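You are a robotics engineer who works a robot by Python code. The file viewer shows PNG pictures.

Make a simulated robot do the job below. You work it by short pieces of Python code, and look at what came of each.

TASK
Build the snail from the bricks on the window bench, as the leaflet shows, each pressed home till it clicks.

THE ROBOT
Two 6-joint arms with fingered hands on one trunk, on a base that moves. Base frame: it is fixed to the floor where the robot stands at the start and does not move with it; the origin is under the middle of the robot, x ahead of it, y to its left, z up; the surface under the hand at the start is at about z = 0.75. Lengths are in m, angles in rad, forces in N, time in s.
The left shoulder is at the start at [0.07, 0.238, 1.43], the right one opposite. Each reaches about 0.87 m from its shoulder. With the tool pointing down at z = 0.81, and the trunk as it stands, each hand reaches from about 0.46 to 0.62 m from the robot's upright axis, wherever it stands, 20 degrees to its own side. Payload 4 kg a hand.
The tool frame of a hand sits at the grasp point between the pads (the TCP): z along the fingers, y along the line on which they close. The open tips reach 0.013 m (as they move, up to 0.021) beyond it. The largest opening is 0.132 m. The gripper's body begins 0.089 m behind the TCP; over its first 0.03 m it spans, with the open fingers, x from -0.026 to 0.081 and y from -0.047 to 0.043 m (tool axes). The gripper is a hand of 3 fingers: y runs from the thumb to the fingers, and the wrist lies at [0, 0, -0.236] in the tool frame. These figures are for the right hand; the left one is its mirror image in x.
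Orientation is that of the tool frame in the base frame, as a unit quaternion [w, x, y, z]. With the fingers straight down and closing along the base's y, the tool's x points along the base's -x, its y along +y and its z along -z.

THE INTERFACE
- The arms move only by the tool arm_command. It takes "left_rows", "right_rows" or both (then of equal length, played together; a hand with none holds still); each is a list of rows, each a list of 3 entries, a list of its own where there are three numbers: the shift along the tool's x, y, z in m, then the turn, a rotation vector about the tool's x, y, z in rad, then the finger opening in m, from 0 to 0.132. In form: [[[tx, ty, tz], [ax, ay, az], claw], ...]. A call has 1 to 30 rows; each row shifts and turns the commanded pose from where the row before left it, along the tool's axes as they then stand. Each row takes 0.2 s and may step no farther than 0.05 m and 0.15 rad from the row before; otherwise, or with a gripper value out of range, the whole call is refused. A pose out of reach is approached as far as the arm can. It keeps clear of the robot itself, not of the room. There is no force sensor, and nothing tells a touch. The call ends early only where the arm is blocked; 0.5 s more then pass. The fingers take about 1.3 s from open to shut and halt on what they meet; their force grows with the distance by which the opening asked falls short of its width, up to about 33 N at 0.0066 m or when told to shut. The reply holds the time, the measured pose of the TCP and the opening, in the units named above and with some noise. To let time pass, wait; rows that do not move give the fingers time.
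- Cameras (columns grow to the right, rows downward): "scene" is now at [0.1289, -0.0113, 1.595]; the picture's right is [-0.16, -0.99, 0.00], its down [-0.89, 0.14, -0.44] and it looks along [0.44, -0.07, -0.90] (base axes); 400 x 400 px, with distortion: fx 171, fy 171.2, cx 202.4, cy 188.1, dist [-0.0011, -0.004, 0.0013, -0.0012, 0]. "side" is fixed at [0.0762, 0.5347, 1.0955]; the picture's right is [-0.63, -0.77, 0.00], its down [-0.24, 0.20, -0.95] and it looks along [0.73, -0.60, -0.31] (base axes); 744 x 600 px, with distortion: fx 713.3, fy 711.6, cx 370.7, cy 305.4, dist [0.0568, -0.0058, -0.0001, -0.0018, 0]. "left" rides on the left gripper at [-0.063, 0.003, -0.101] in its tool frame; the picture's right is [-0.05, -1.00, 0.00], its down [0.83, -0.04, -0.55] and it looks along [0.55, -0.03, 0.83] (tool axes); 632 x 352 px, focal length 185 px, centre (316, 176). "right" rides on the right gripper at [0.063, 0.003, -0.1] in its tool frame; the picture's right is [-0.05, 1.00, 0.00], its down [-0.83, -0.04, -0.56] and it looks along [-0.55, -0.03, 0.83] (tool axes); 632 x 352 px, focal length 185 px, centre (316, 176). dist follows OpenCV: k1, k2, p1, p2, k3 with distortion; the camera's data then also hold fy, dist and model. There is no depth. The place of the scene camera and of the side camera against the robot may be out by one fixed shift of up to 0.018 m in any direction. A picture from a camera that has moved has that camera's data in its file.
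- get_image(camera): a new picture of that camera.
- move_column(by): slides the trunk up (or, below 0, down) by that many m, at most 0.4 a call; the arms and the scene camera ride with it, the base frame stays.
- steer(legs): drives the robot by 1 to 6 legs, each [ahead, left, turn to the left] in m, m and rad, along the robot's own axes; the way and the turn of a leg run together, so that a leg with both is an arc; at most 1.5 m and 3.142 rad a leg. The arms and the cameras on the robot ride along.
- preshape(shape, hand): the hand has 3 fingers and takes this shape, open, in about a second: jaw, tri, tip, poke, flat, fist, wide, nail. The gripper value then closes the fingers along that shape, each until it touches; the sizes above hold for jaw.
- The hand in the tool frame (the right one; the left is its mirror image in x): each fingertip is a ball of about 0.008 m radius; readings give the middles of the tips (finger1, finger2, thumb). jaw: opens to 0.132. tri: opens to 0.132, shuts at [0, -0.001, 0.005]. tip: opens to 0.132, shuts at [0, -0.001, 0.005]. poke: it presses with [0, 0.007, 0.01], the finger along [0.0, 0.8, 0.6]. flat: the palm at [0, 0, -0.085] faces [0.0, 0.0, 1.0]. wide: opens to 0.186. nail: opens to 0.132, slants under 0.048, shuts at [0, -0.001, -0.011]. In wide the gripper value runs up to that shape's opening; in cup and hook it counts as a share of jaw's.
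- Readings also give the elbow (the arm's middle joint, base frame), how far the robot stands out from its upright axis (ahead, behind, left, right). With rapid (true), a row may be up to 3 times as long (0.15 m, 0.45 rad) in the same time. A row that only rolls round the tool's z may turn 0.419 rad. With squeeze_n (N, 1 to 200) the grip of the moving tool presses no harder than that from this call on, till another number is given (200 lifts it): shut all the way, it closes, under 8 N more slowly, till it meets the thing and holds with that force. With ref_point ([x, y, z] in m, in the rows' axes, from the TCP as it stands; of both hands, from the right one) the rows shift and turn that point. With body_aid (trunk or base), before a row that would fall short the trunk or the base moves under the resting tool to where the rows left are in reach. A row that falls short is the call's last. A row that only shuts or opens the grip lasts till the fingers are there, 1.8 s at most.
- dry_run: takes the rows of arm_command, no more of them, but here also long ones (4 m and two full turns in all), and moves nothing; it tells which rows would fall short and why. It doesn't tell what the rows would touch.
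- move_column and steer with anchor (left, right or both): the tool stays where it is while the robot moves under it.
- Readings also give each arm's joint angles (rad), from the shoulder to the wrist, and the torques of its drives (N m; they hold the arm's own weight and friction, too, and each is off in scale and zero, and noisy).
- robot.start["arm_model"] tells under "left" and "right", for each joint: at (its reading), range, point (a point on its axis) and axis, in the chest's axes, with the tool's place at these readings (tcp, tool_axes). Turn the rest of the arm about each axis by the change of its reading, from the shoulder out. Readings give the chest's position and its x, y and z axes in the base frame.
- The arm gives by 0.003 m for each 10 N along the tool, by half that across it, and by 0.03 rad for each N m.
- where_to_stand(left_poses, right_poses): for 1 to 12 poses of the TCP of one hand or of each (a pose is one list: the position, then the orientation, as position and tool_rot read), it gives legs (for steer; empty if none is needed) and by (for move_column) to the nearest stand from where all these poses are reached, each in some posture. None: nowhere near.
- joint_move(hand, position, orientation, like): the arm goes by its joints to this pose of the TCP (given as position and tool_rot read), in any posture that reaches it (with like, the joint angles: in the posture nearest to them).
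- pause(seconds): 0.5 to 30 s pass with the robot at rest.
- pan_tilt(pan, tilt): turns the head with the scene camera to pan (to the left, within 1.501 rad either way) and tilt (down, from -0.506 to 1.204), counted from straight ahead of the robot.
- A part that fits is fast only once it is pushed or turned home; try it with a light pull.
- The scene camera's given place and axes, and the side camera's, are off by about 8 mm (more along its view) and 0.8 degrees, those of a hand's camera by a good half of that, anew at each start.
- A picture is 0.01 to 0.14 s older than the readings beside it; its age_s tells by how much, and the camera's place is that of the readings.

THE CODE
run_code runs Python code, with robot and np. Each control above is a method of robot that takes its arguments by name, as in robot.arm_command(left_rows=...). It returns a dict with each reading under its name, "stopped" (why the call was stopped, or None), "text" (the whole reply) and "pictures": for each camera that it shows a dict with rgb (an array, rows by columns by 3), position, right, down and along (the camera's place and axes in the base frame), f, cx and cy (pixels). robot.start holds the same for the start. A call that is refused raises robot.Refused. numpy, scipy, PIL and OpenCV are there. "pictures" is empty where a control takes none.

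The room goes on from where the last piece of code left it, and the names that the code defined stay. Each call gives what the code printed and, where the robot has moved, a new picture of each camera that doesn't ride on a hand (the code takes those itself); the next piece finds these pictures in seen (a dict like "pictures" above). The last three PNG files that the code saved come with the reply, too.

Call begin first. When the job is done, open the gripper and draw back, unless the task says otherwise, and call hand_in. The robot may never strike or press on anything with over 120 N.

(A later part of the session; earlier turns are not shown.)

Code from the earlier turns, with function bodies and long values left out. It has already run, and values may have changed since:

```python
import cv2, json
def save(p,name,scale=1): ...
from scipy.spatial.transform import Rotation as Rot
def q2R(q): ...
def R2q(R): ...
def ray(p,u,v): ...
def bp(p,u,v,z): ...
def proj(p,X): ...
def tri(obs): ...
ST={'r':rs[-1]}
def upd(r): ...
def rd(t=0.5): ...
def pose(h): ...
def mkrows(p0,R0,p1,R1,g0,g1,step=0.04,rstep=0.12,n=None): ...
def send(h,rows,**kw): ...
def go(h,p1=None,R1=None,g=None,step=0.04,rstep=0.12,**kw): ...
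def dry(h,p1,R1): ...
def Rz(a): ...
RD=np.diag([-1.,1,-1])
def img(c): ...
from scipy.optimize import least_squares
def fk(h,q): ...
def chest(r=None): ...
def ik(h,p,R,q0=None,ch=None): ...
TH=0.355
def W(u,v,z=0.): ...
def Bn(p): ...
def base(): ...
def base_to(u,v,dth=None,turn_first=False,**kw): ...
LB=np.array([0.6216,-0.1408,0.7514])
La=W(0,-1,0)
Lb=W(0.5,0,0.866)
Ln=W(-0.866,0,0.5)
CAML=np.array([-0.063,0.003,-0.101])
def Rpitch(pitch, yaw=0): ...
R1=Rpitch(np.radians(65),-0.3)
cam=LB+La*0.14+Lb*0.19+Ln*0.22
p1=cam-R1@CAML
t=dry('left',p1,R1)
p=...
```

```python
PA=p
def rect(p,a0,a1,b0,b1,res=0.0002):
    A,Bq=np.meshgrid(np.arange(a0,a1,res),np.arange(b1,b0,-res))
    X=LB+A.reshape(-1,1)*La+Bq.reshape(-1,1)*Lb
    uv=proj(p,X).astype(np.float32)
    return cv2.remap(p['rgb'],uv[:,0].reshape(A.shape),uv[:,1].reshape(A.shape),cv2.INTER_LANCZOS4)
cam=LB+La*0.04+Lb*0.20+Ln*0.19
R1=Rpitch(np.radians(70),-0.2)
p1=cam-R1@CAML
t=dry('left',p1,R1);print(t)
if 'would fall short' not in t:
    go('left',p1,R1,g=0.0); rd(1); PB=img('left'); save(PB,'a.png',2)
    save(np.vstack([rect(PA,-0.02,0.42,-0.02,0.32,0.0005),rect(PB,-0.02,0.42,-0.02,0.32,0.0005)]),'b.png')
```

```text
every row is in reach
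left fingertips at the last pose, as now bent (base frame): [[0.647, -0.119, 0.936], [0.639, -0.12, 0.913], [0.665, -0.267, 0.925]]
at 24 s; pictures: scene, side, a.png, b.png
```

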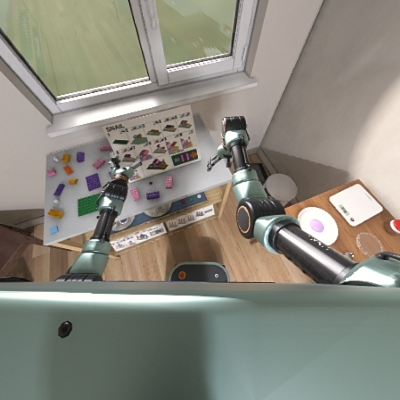

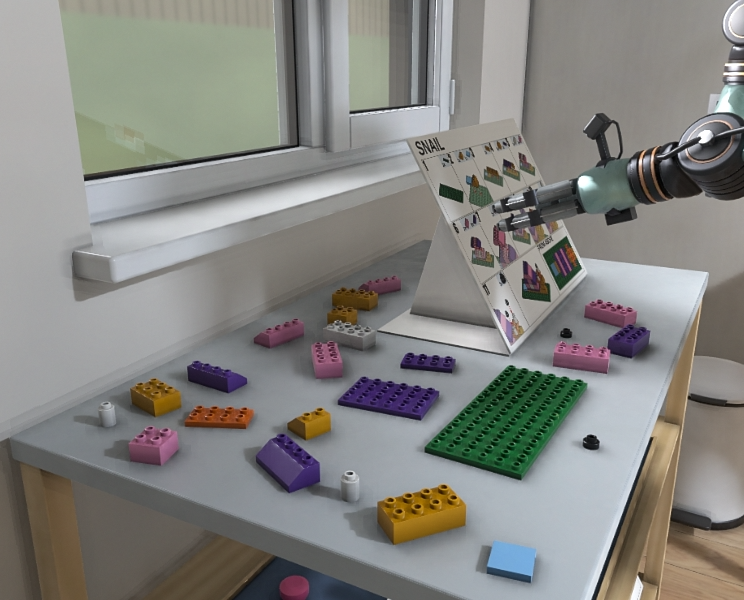

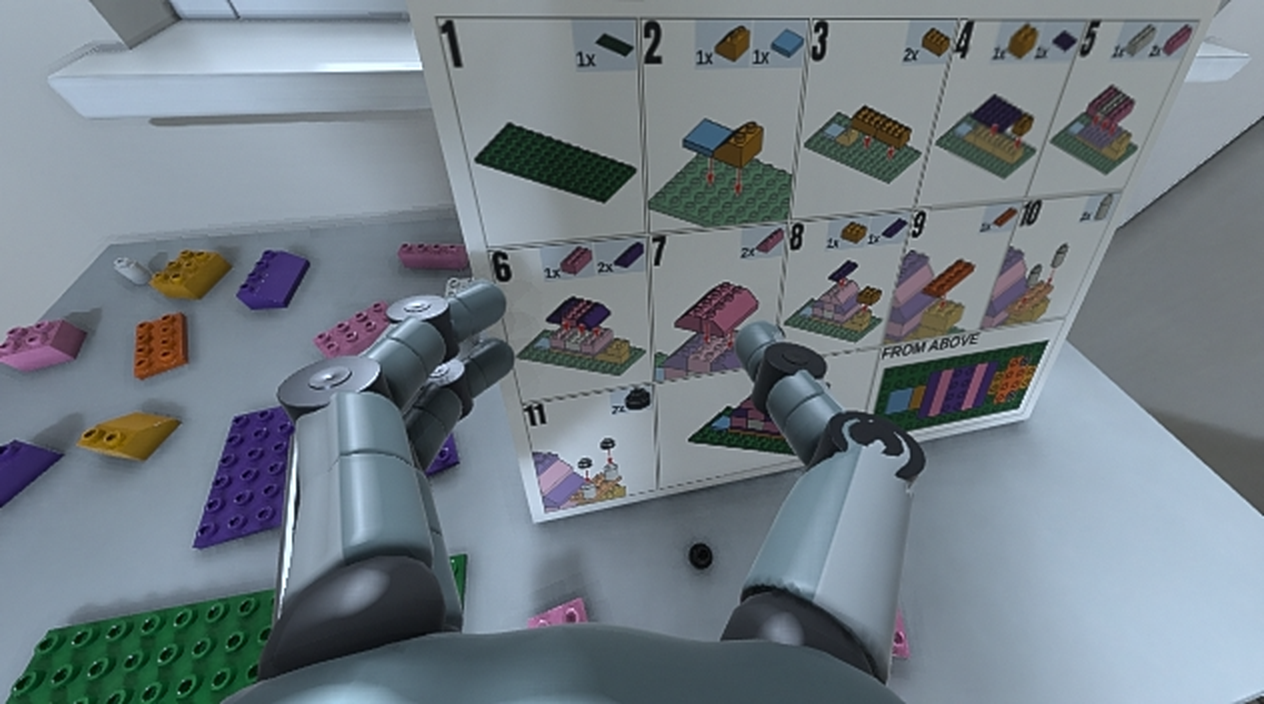

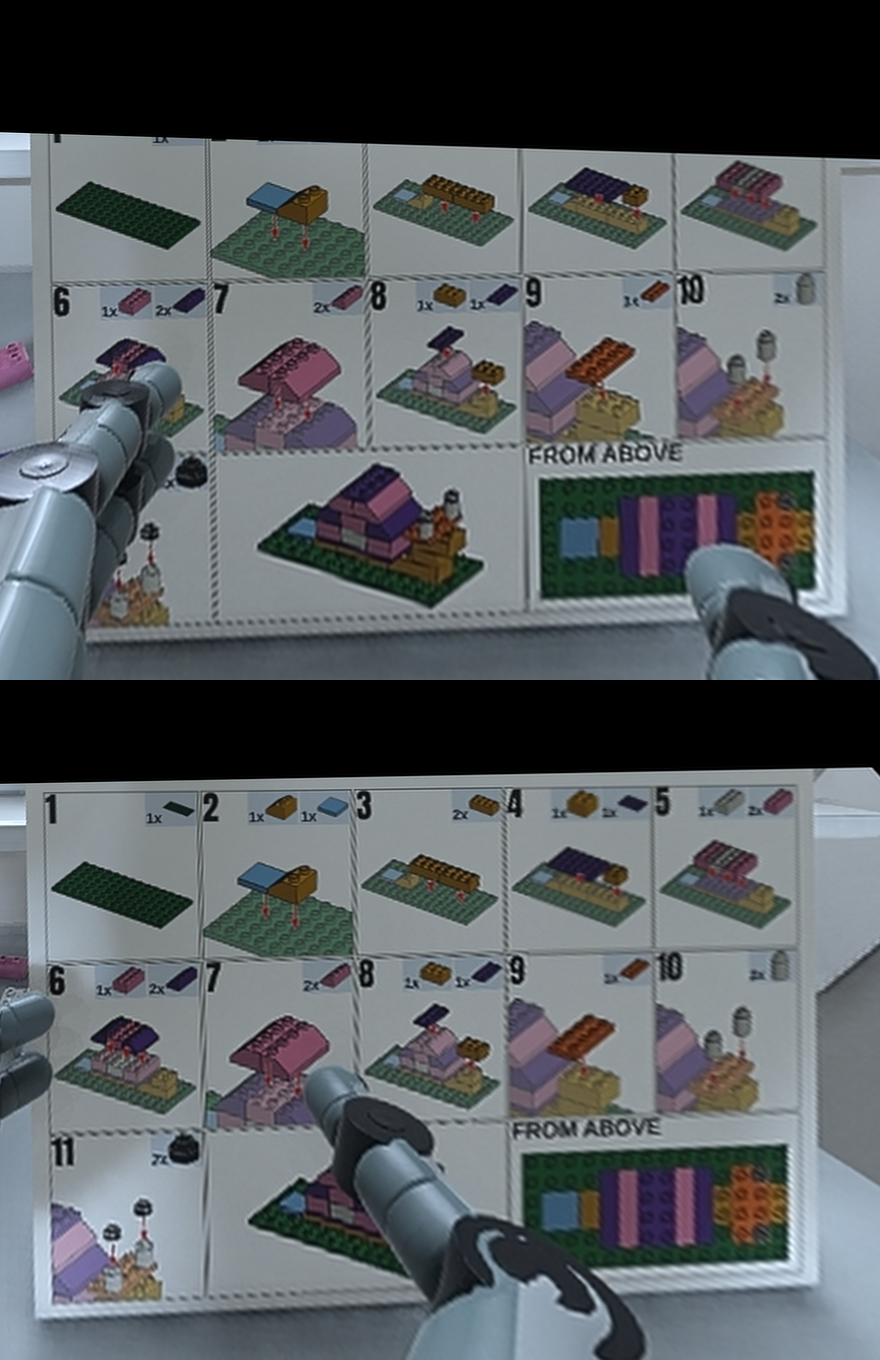

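```python
print(ST['r']['left_grip_width'],ST['r']['left_fingertips'])
def ab(x,y): return LB+La*(-0.02+x*0.0005)+Lb*(0.32-y*0.0005)
pairs=[((52,284),(48,283)),((211,281),(203,280)),((522,273),(507,272)),((823,270),(800,271)),((214,452),(205,450)),((527,443),(510,438)),((847,615),(818,602)),((218,622),(207,618))]
P=[]
for a,b in pairs:
    ua=proj(PA,ab(*a))[0]; ub=proj(PB,ab(*b))[0]
    X=tri([(PA,*ua),(PB,*ub)]); P.append(X); print((X-LB)@La,(X-LB)@Lb,(X-LB)@Ln)
P=np.array(P); c=P.mean(0); n=np.linalg.svd(P-c)[2][2]; n*=np.sign(n@Ln); print(Bn(n))
```

```text
0.0838 [[-0.0122, 0.047, 0.0049], [0.0126, 0.0466, 0.0053], [0.0002, -0.0513, 0.0051]]
0.0030427000978701354 0.17776623659543145 -0.0049847638833572655
0.08340546134958145 0.17899944757146546 -0.008575496064517824
0.2468211299896956 0.1828834261718307 -0.012945046660259252
0.4097124132409027 0.18373767321523649 -0.016346598040317364
0.08468930088779696 0.0897004078788425 -0.009553947582820105
0.2503677400638346 0.0926866942613013 -0.014816600071097162
0.4266891190219747 -0.0019893953947110058 -0.019987742893000544
0.08625612154221347 -0.0007445159930759088 -0.011764143807885128
[-0.8747 -0.0266  0.484 ]
at 24 s; pictures: none, as the robot has not moved
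```

```python
Ln=n; LB=LB-Ln*((LB-c)@Ln); La=np.cross([0,0,1],Ln); La/=np.linalg.norm(La); Lb=np.cross(Ln,La)
print(Bn(La),Bn(Lb))
def grip(h,g,n=1,**kw):
    r=send(h,[[[0,0,0],[0,0,0],float(g)]]*n,**kw); return r[h+'_grip_width']
print(grip('left',0.004))
PV={}
def view_panel(key,a,b,yaw=-0.15,pitch=65,d=0.026,aid=None):
    R1=Rpitch(np.radians(pitch),yaw)
    # aim picture point (316,72) at the panel
    dt=np.array([0.55,-0.03,0.83])+(72-176)/185*np.array([0.83,-0.04,-0.55]); dw=R1@dt
    X=LB+La*a+Lb*b
    dc=d+(R1@CAML)@Ln
    cam=X-dw*(dc/(-dw@Ln)); p1=cam-R1@CAML
    t=dry('left',p1,R1)
    if 'would fall short' in t: print(key,t.split('\n')[0]); return None
    go('left',p1,R1); rd(0.5); p=img('left'); PV.setdefault(key,[]).append(p); return p
PC={1:(0.043,0.21),2:(0.124,0.21),3:(0.205,0.215),4:(0.287,0.215),5:(0.368,0.215),6:(0.043,0.125),7:(0.124,0.125),8:(0.205,0.128),9:(0.287,0.128),10:(0.368,0.13),11:(0.043,0.04),12:(0.16,0.045),13:(0.33,0.04)}
outs=[]
for k in [6,1,2,7]:
    p=view_panel(k,*PC[k])
    if p is not None:
        a,b=PC[k]; outs.append(rect(p,a-0.05,a+0.05,b-0.04,b+0.06,0.000125)[:800,:800])
print(len(outs))
save(p,'a.png',2)
save(np.hstack(outs[:2]),'b.png'); 
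if len(outs)>2: save(np.hstack(outs[2:]),'c.png')
```

```text
[ 0.0304 -0.9995  0.    ] [0.4837 0.0147 0.8751]
0.0036
6 left hand would fall short: row 2 (row 2: joint 6 at its end (1 is at the shoulder); short by 0.011 m and 0.0 rad; another posture of the arm reaches the last pose; with body_aid the robot looks for a place from which the rows are in reach)
go err left [ 0.0002  0.001  -0.0029] [ 0.0018 -0.0034 -0.0022]
go err left [ 0.0001 -0.0027  0.0024] [ 0.0034 -0.0016  0.0062]
7 left hand would fall short: row 1 (row 1: joint 6 at its end (1 is at the shoulder); short by 0.013 m and 0.017 rad; another posture of the arm reaches the last pose; with body_aid the robot looks for a place from which the rows are in reach)
2
Traceback (most recent call last):
  File "code13", line 25, in <module>
    save(p,'a.png',2)
    ~~~~^^^^^^^^^^^^^
  File "code1", line 7, in save
    im=Image.fromarray(p['rgb'] if isinstance(p,dict) else p)
AttributeError: 'NoneType' object has no attribute '__array_interface__'
at 31 s; pictures: scene, side
```

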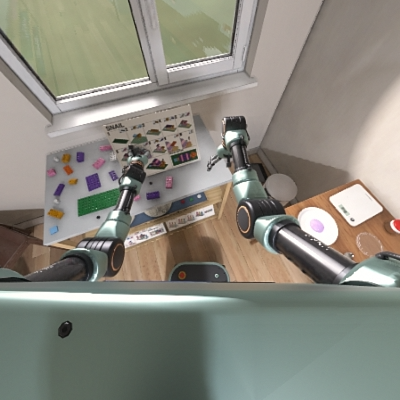

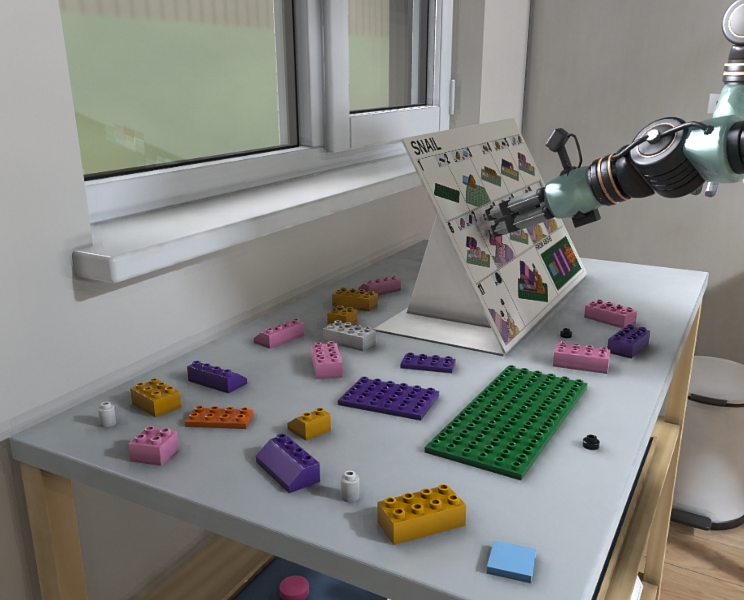

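```python
print(ST['r']['left_joint angles'], (pose('left')[0]-LB)@Ln)
p_,R_=pose('left')
print(dry('left',p_+Ln*0.05,R_))
go('left',p_+Ln*0.05,step=0.01)
print(ST['r']['left_joint angles'])
save(PV[2][0],'a.png',2); save(np.hstack(outs[:2]),'b.png')
S1=img('side'); print(bp(S1,503,354,0.75)-bp(S1,510,353,0.75))
```

```text
[0.258, 0.028, 0.0, 1.096, -0.66, -0.284, 2.318] 0.028043208682433048
every row is in reach
left fingertips at the last pose, as now bent (base frame): [[0.688, -0.233, 0.931], [0.678, -0.235, 0.909], [0.686, -0.255, 0.92]]
[0.091, -0.005, 0.0, 1.391, -0.518, -0.398, 2.135]
[0.0034 0.0096 0.    ]
at 33 s; pictures: scene, side, a.png, b.png
```

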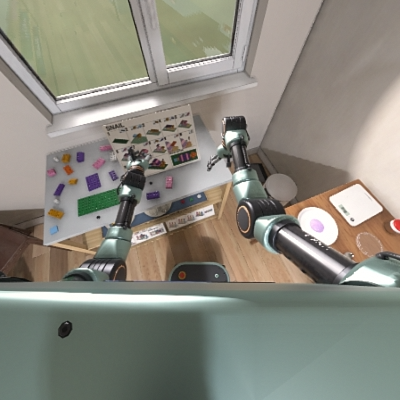

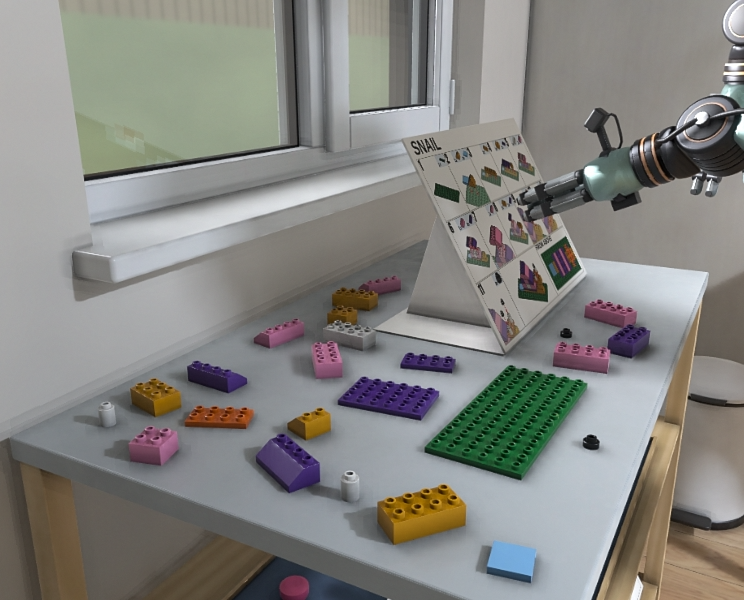

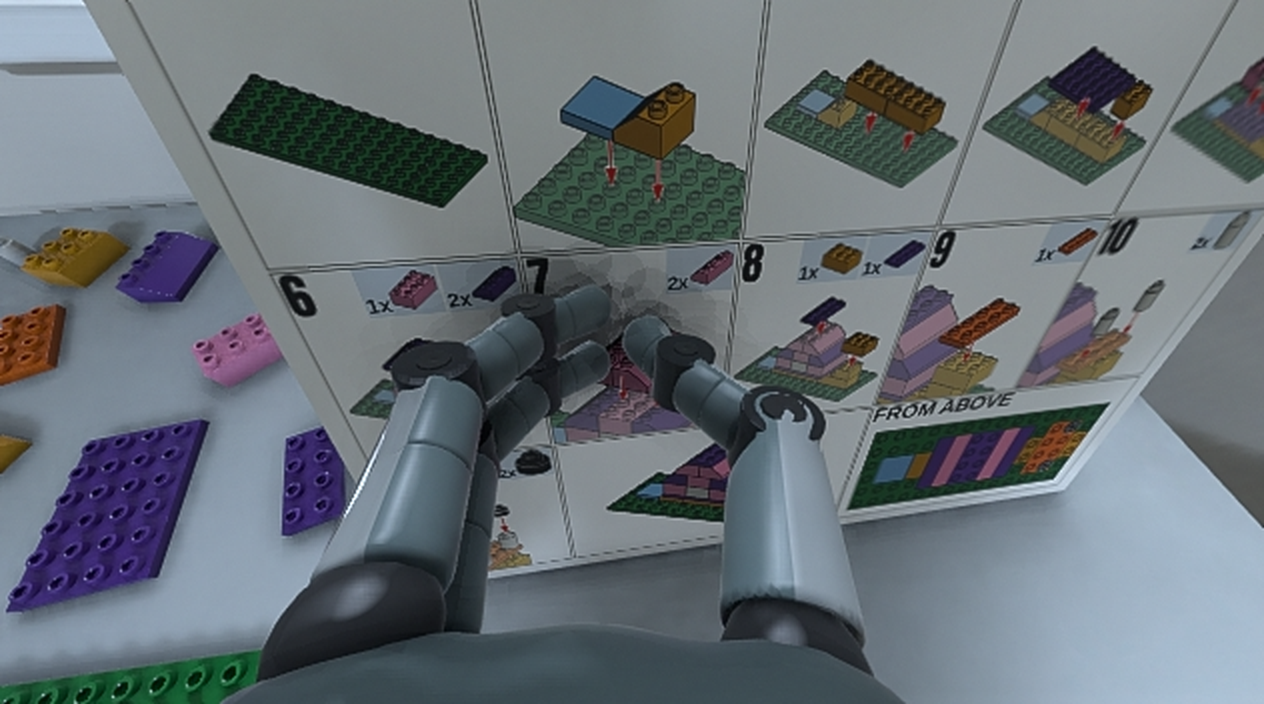

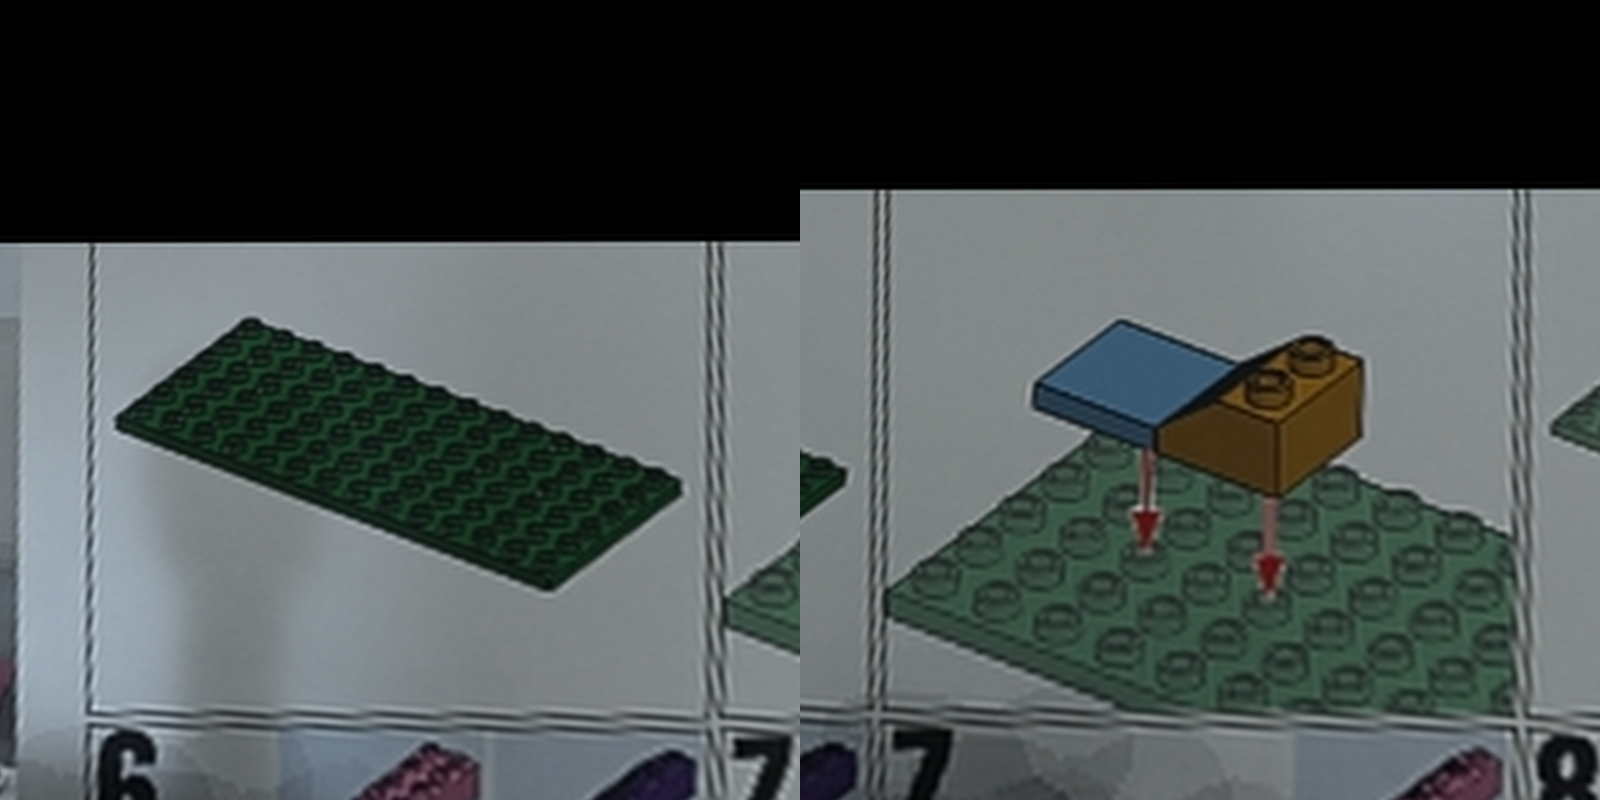

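```python
p_,R_=pose('right')
x,y,th=ST['r']['robot x, y, heading']
pr=np.array([x,y,0])+Rz(th)@np.array([0.56,-0.24,0]); pr[2]=p_[2]+0.07
t=dry('right',pr,R_); print(t.split('\n')[0])
if 'would fall' not in t: go('right',pr)
p_,R_=pose('left'); go('left',p_+np.array([0,0,0.08])+Ln*0.0,step=0.015)
upd(robot.move_column(by=-0.08))
print(ST['r']['left_joint angles'],Bn(pose('right')[0]),(pose('left')[0]-LB)@Ln)
PD=img('left'); save(PD,'a.png',2)
```

```text
every row is in reach
[0.077, -0.007, 0.0, 1.66, -0.333, -0.632, 1.922] [ 0.2869 -0.9213  0.9123] 0.07920075959980373
at 37 s; pictures: scene, side, a.png
```

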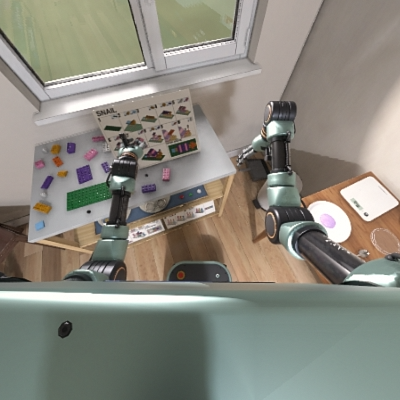

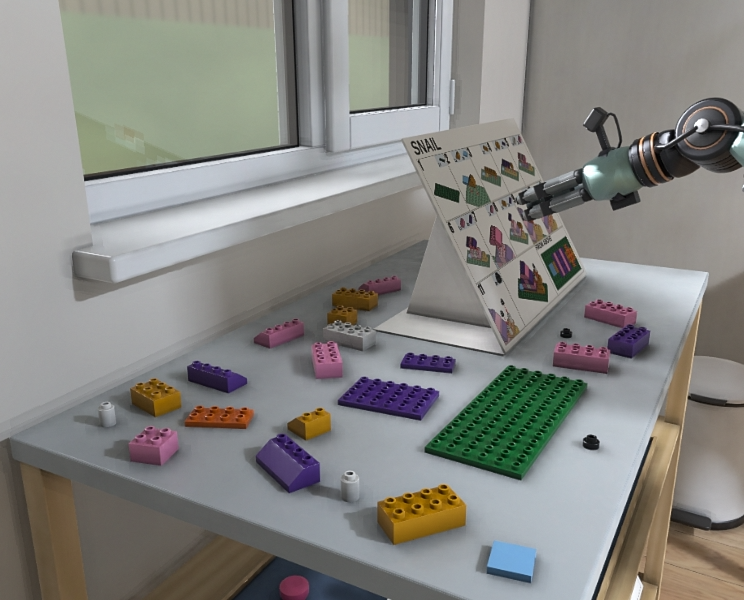

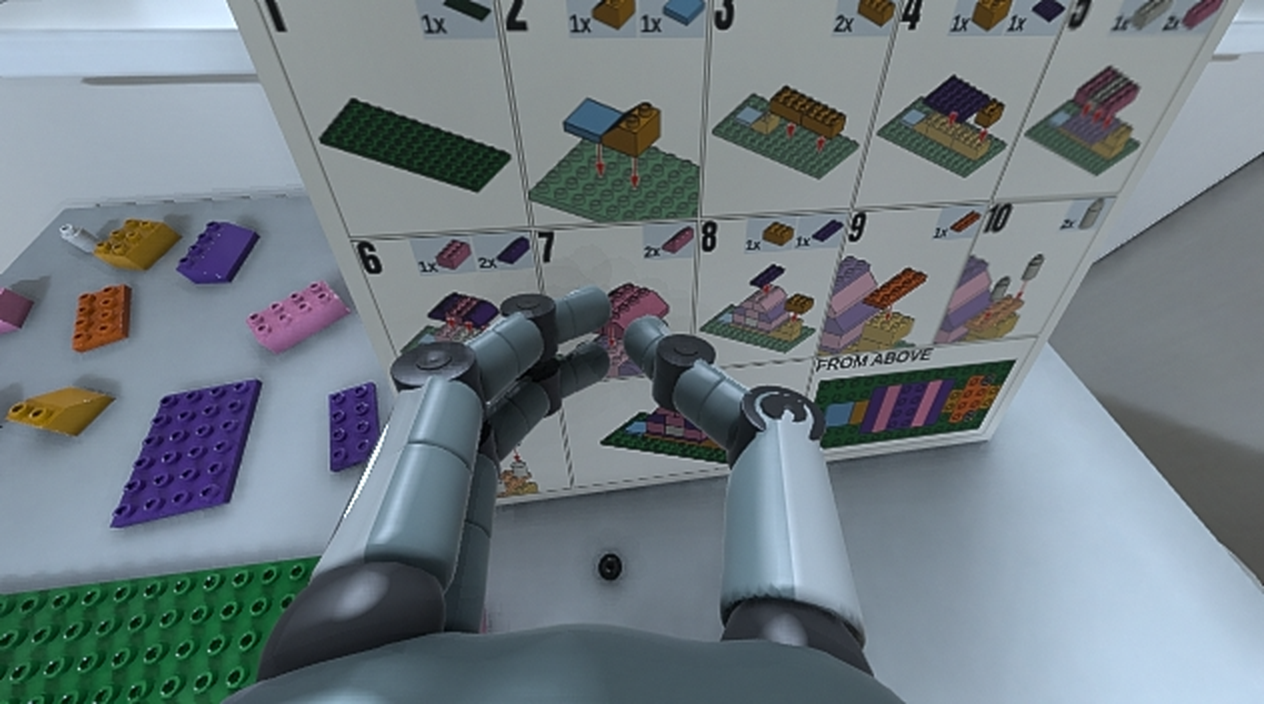

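```python
sift=cv2.SIFT_create(contrastThreshold=0.01)
def leafmatch(pa,pb):
    res=0.0004
    ia=cv2.cvtColor(rect(pa,0,0.41,0,0.28,res),cv2.COLOR_RGB2GRAY); ib=cv2.cvtColor(rect(pb,0,0.41,0,0.28,res),cv2.COLOR_RGB2GRAY)
    ka,da=sift.detectAndCompute(ia,None); kb,db=sift.detectAndCompute(ib,None)
    ms=[m for m,n in cv2.BFMatcher().knnMatch(da,db,k=2) if m.distance<0.7*n.distance]
    A=np.array([ka[m.queryIdx].pt for m in ms]);Bq=np.array([kb[m.trainIdx].pt for m in ms])
    H,inl=cv2.findHomography(A,Bq,cv2.RANSAC,2.0); inl=inl[:,0]>0
    f=lambda x:LB+La*x[0]*res+Lb*(0.28-x[1]*res)
    return np.array([tri([(pa,*proj(pa,f(a))[0]),(pb,*proj(pb,f(b))[0])]) for a,b in zip(A[inl],Bq[inl])])
def planefit(P):
    l=np.c_[(P-LB)@La,(P-LB)@Lb,np.ones(len(P))]; d=(P-LB)@Ln
    co=least_squares(lambda c:l@c-d,[0,0,0],loss='soft_l1',f_scale=0.001).x; return co,np.median(np.abs(l@co-d)),len(P)
for pa,pb in [(PA,PB),(PV[1][0],PV[2][0]),(PV[1][0],PD),(PV[2][0],PD)]:
    print(planefit(leafmatch(pa,pb)))
print(proj(PD,[pose('left')[0]+pose('left')[1]@np.array(f) for f in ST['r']['left_fingertips']])*2)
```

```text
(array([-0.0078, -0.016 ,  0.0032]), np.float64(0.0002603169186875994), 441)
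(array([ 0.0078, -0.0211,  0.0009]), np.float64(0.00031493482788095065), 485)
(array([ 0.0135, -0.0161, -0.0017]), np.float64(0.00015880922122476636), 386)
(array([ 0.0102, -0.027 ,  0.0019]), np.float64(0.0005140384373997501), 521)
[[601.5745 300.8636]
 [601.9292 360.608 ]
 [662.6988 336.9008]]
at 37 s; pictures: none, as the robot has not moved
```

```python
def pathq(h,p1,R1,n=8):
    p0,R0=pose(h); rv=Rot.from_matrix(R0.T@R1).as_rotvec(); q=None; Q=[];E=0
    for s in np.linspace(0,1,n+1):
        q,e=ik(h,p0+(np.array(p1)-p0)*s,R0@Rot.from_rotvec(rv*s).as_matrix(),q); Q.append(q.copy()); E=max(E,e)
    return np.array(Q),E
def view_panel(key,a,b,yaw=-0.2,pitch=65,d=0.04,row=72):
    R1=Rpitch(np.radians(pitch),yaw)
    dt=np.array([0.55,-0.03,0.83])+(row-176)/185*np.array([0.83,-0.04,-0.55]); dw=R1@dt
    X=LB+La*a+Lb*b
    dc=d+(R1@CAML)@Ln
    cam=X-dw*(dc/(-dw@Ln)); p1=cam-R1@CAML
    Q,E=pathq('left',p1,R1)
    if np.abs(Q[:,5]).min()<0.3: print(key,'wrist',Q[:,5]); return None
    t=dry('left',p1,R1)
    if 'would fall short' in t: print(key,t.split('\n')[0]); return None
    go('left',p1,R1,step=0.012,rstep=0.05); rd(0.5); p=img('left'); PV.setdefault(key,[]).append(p); print(key,'ok',Q[-1]); return p
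def panel(k,p=None,w=0.045):
    a,b=PC[k]; p=p or PV[k][-1]
    im=rect(p,a-w,a+w,b-0.04,b+0.055,0.000115)
    return np.clip(im.astype(float)*1.5,0,255).astype(np.uint8)
for k in [6,7]:
    view_panel(k,PC[k][0],PC[k][1]+0.008)
save(np.hstack([panel(k) for k in [6,7] if k in PV]),'a.png')
```

```text
6 ok [-0.0049  0.2345  0.      1.4337 -0.115  -0.32    1.9575]
7 ok [ 0.0854  0.0382  0.      1.3652 -0.3563 -0.3456  2.0058]
at 44 s; pictures: scene, side, a.png
```

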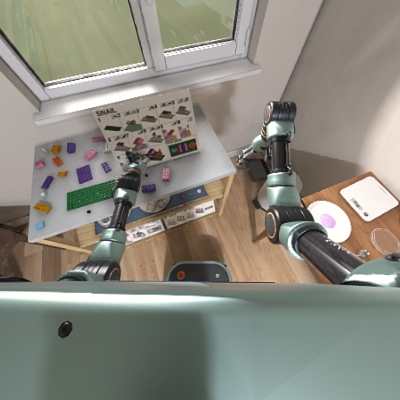

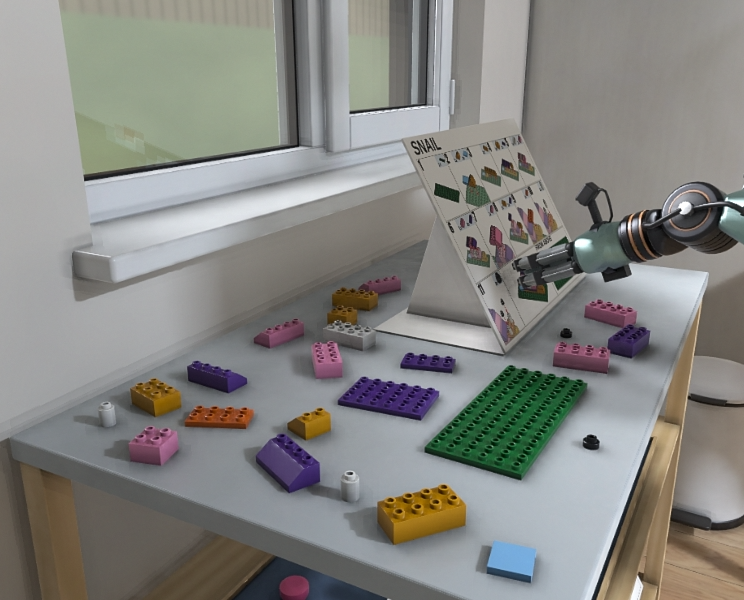

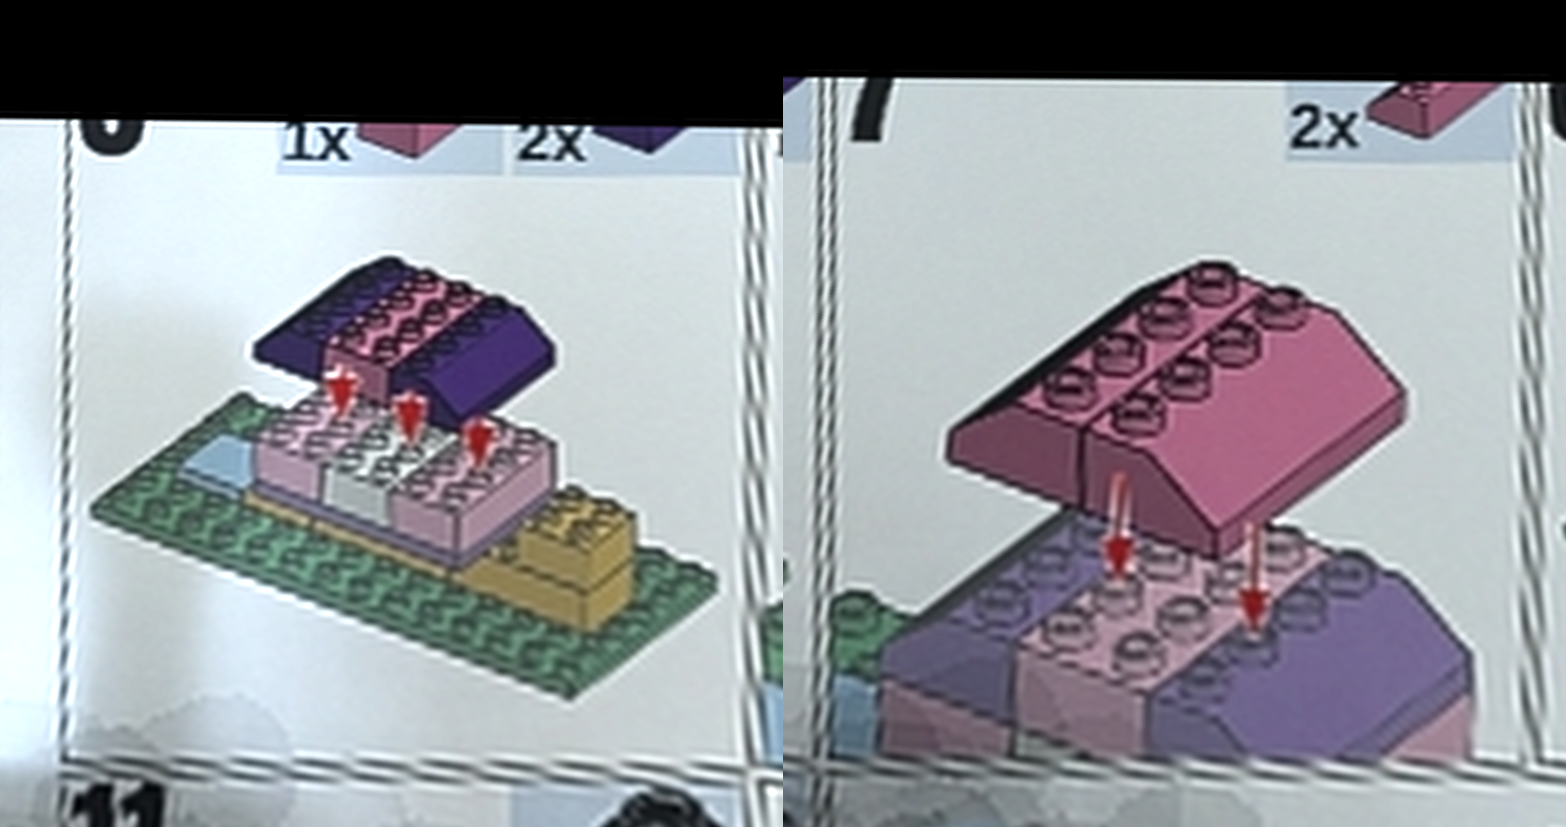

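```python
p_,R_=pose('left'); go('left',p_+Ln*0.06+np.array([0,0,0.04]),step=0.015)
print(Bn(pose('left')[0]))
base_to(-0.15,-0.58)
print((pose('left')[0]-LB)@Ln,Bn(pose('right')[0]))
for k in [8,3]:
    view_panel(k,PC[k][0],PC[k][1]+0.012,yaw=-0.25)
save(np.hstack([panel(k) for k in [3,8] if k in PV]),'a.png')
```

```text
[ 0.4945 -0.4595  0.9037]
base [-0.147  -0.5768 -0.35  ]
0.11609790011353749 [ 0.2929 -0.9954  0.9133]
8 ok [ 0.075   0.055   0.      1.3967 -0.1915 -0.3493  1.8431]
3 ok [ 0.1799  0.1002  0.      1.5042 -0.0641 -0.5581  1.7505]
at 53 s; pictures: scene, side, a.png
```

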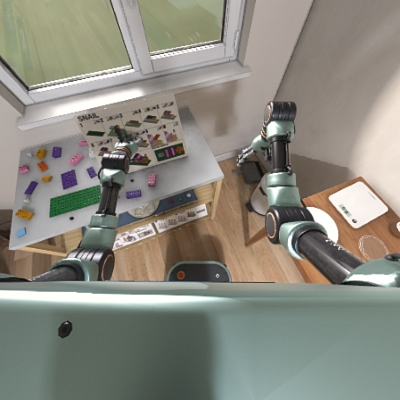

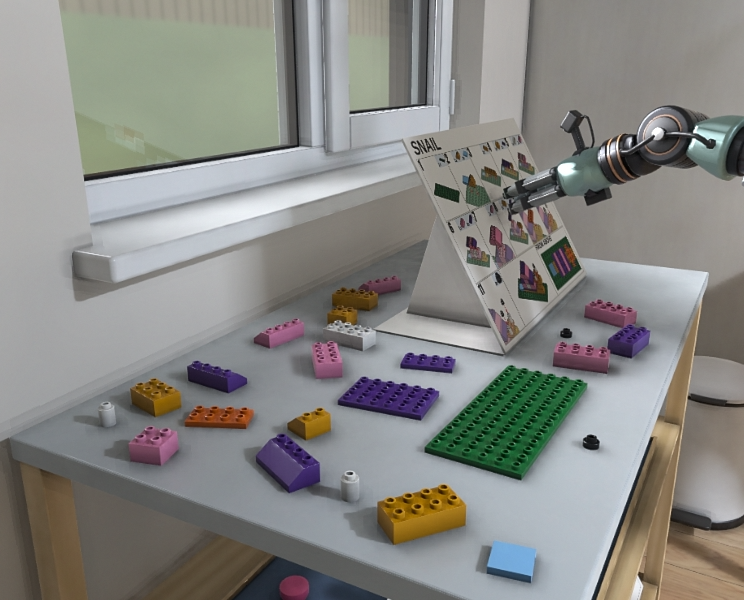

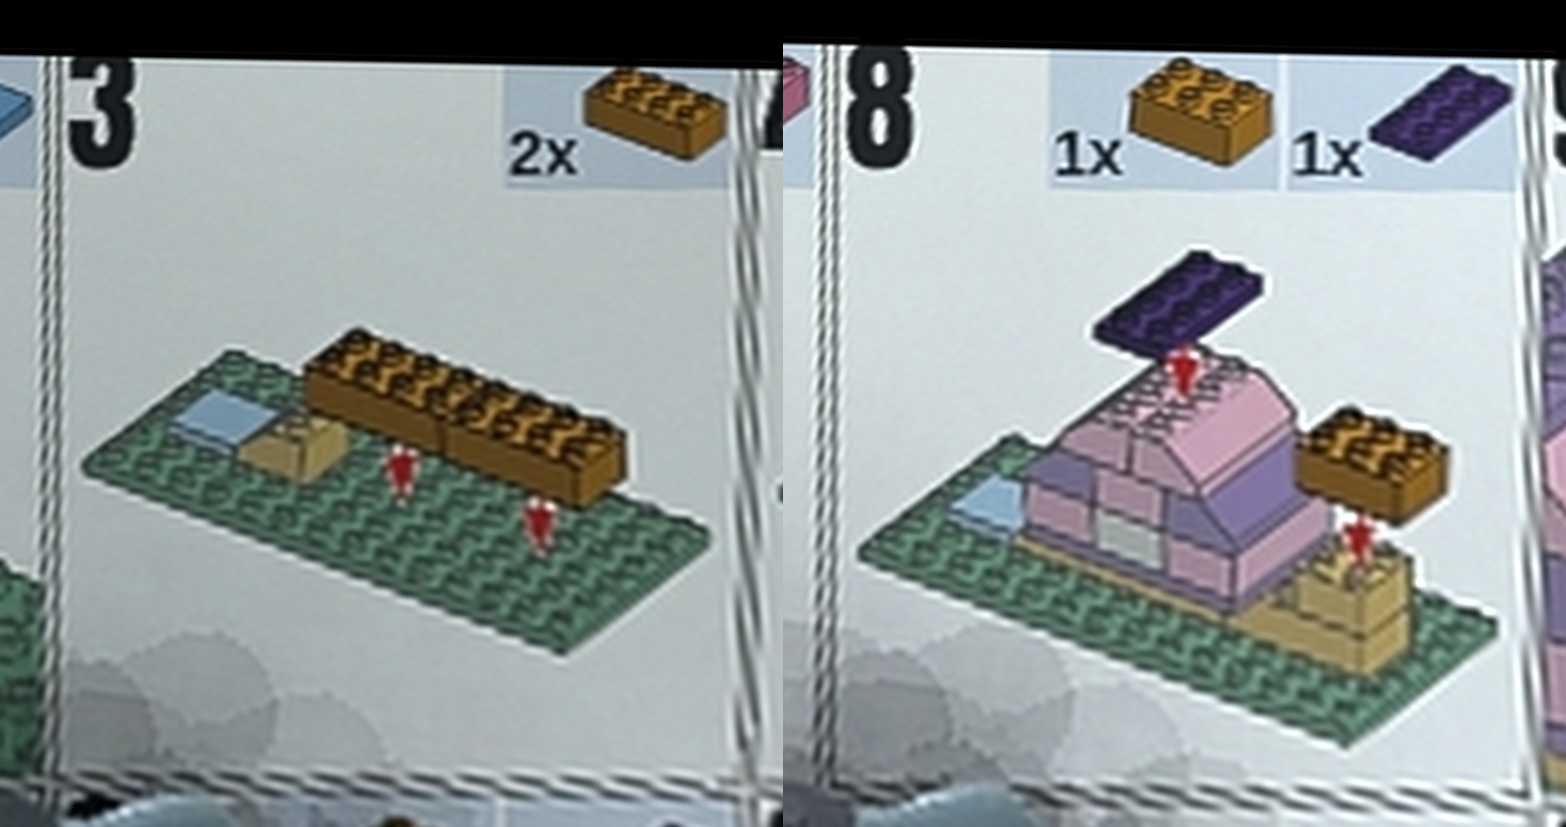

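```python
p_,R_=pose('left'); go('left',p_+Ln*0.07,step=0.015)
base_to(-0.147,-0.577,-0.62)
print((pose('left')[0]-LB)@Ln,Bn(pose('left')[0]),Bn(pose('right')[0]))
base_to(-0.10,-0.577)
for k in [4,9,10,5]:
    view_panel(k,PC[k][0],PC[k][1]+0.012,yaw=-0.4)
save(np.hstack([panel(k) for k in [4,5] if k in PV]),'a.png')
save(np.hstack([panel(k) for k in [9,10] if k in PV]),'b.png')
```

```text
base [-0.1514 -0.5826 -0.624 ]
0.12727673482077764 [ 0.5213 -0.7221  0.9522] [ 0.1667 -1.0985  0.9128]
base [-0.0994 -0.5706 -0.63  ]
4 ok [-0.1284  0.3479  0.      1.8113 -0.149  -0.6109  2.1203]
9 ok [-0.207   0.2164  0.      1.6685 -0.385  -0.4014  2.2364]
go err left [ 0.0011 -0.0028 -0.0006] [-0.001  -0.0043  0.0017]
10 ok [-0.0492  0.0153  0.      1.5447 -0.499  -0.4208  2.143 ]
5 ok [ 0.0394  0.0972  0.      1.6791 -0.2687 -0.6273  1.9736]
at 69 s; pictures: scene, side, a.png, b.png
```

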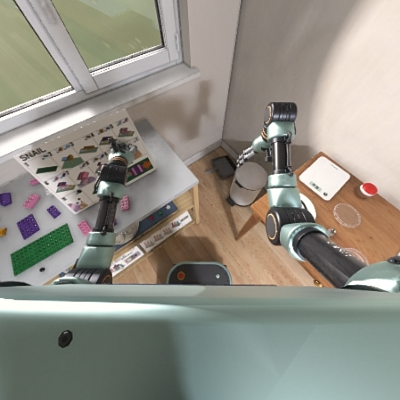

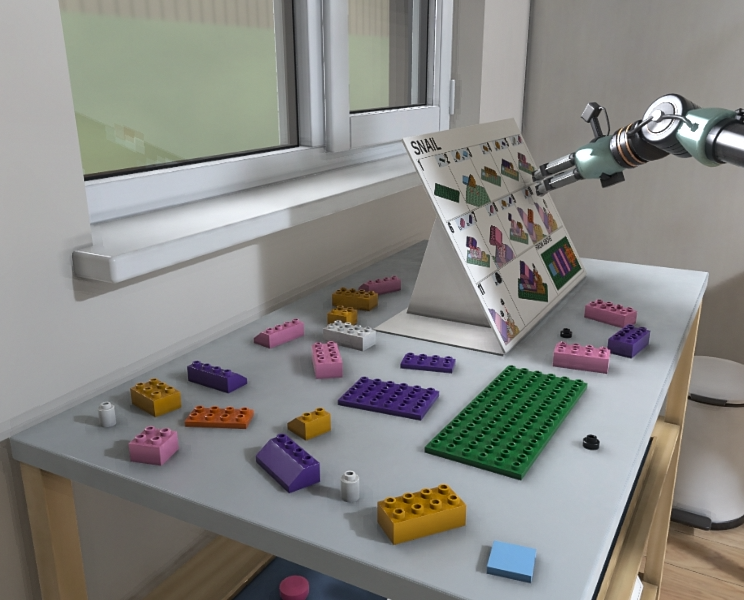

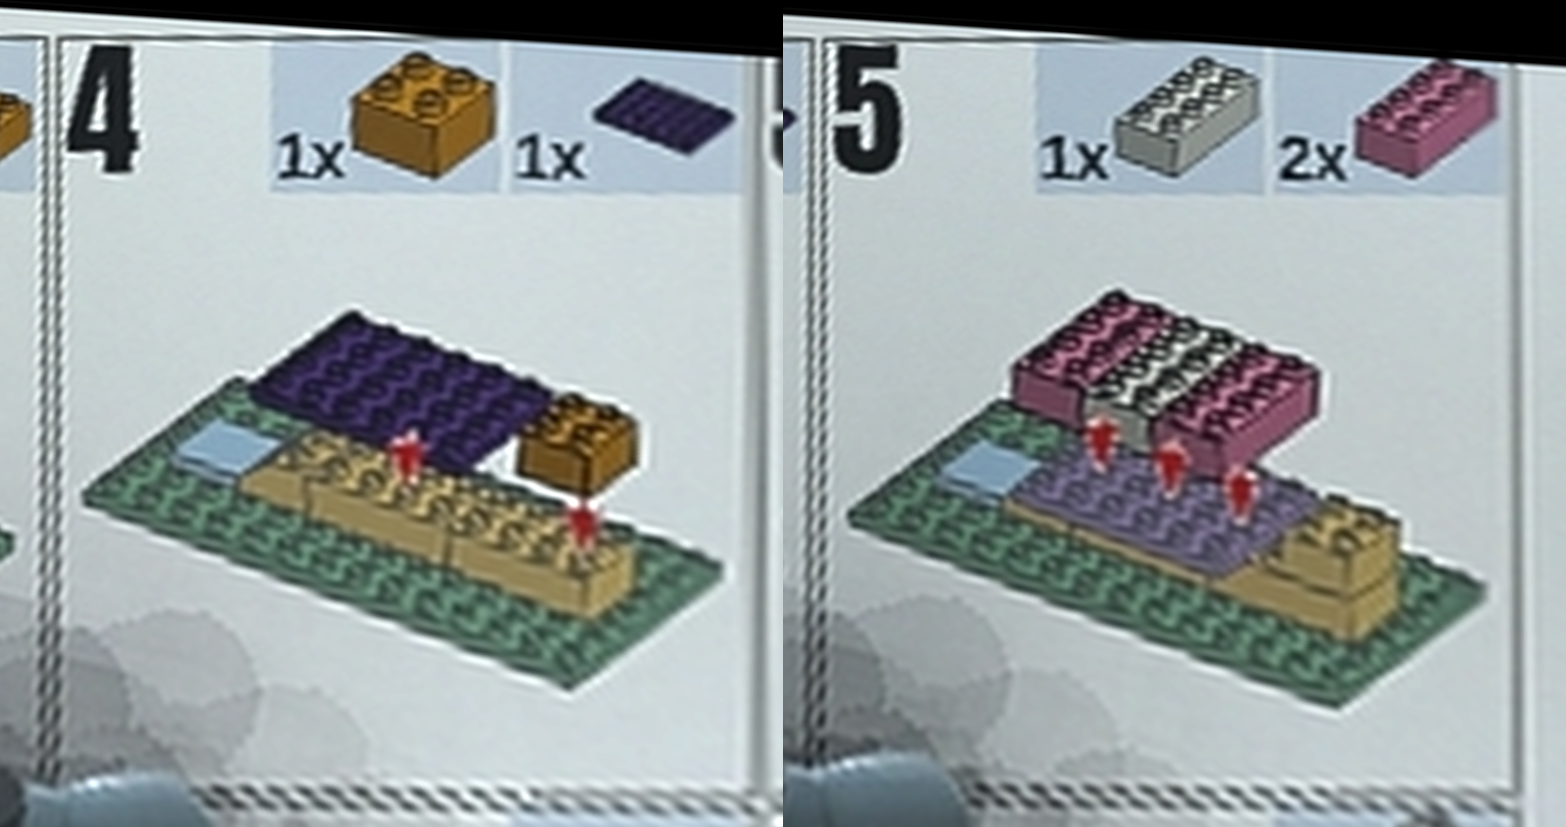

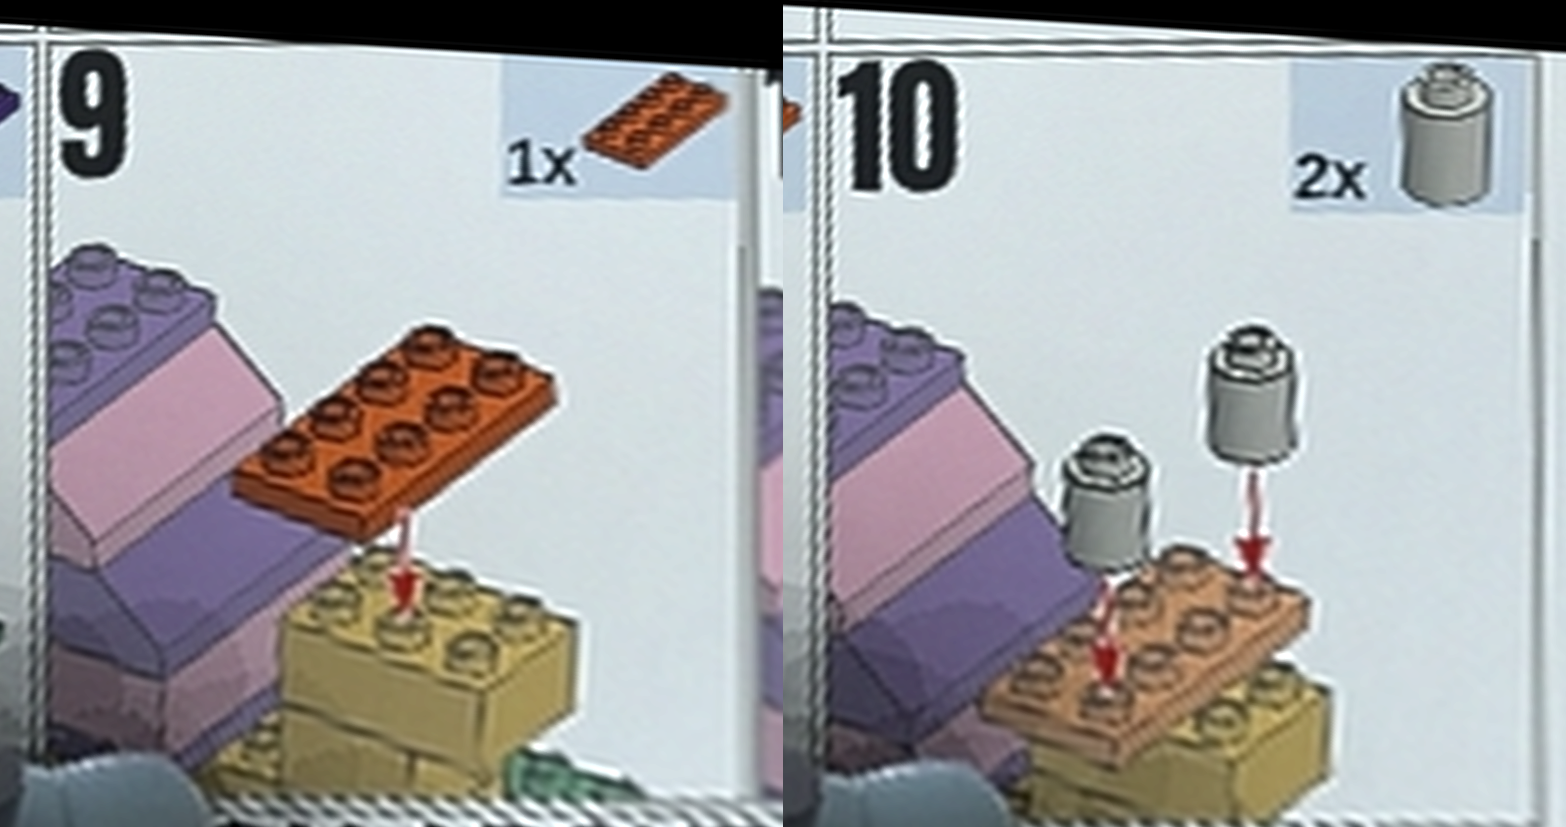

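```python
p_,R_=pose('left'); go('left',p_+Ln*0.06,step=0.015)
grip('left',0.132)
view_panel(13,0.32,0.04,yaw=-0.38,pitch=60,d=0.075,row=170)
print(Bn(pose('left')[0]))
view_panel(12,0.17,0.045,yaw=-0.3,pitch=55,d=0.075,row=160)
br=lambda im,k=1.5:np.clip(im.astype(float)*k,0,255).astype(np.uint8)
if 13 in PV: save(br(rect(PV[13][-1],0.24,0.42,-0.005,0.095,0.00012)),'a.png')
if 12 in PV: save(br(rect(PV[12][-1],0.08,0.26,-0.005,0.095,0.00012)),'b.png')
save(br(rect(PB,-0.005,0.095,-0.005,0.095,0.00015),1.0),'c.png')
```

```text
13 ok [-0.1845  0.0744  0.      1.7969 -0.3222 -0.6176  2.0318]
[ 0.5287 -0.6469  0.8637]
12 ok [-0.4592  0.571   0.      1.9567 -0.2016 -0.687   2.4843]
at 78 s; pictures: scene, side, a.png, b.png, c.png
```

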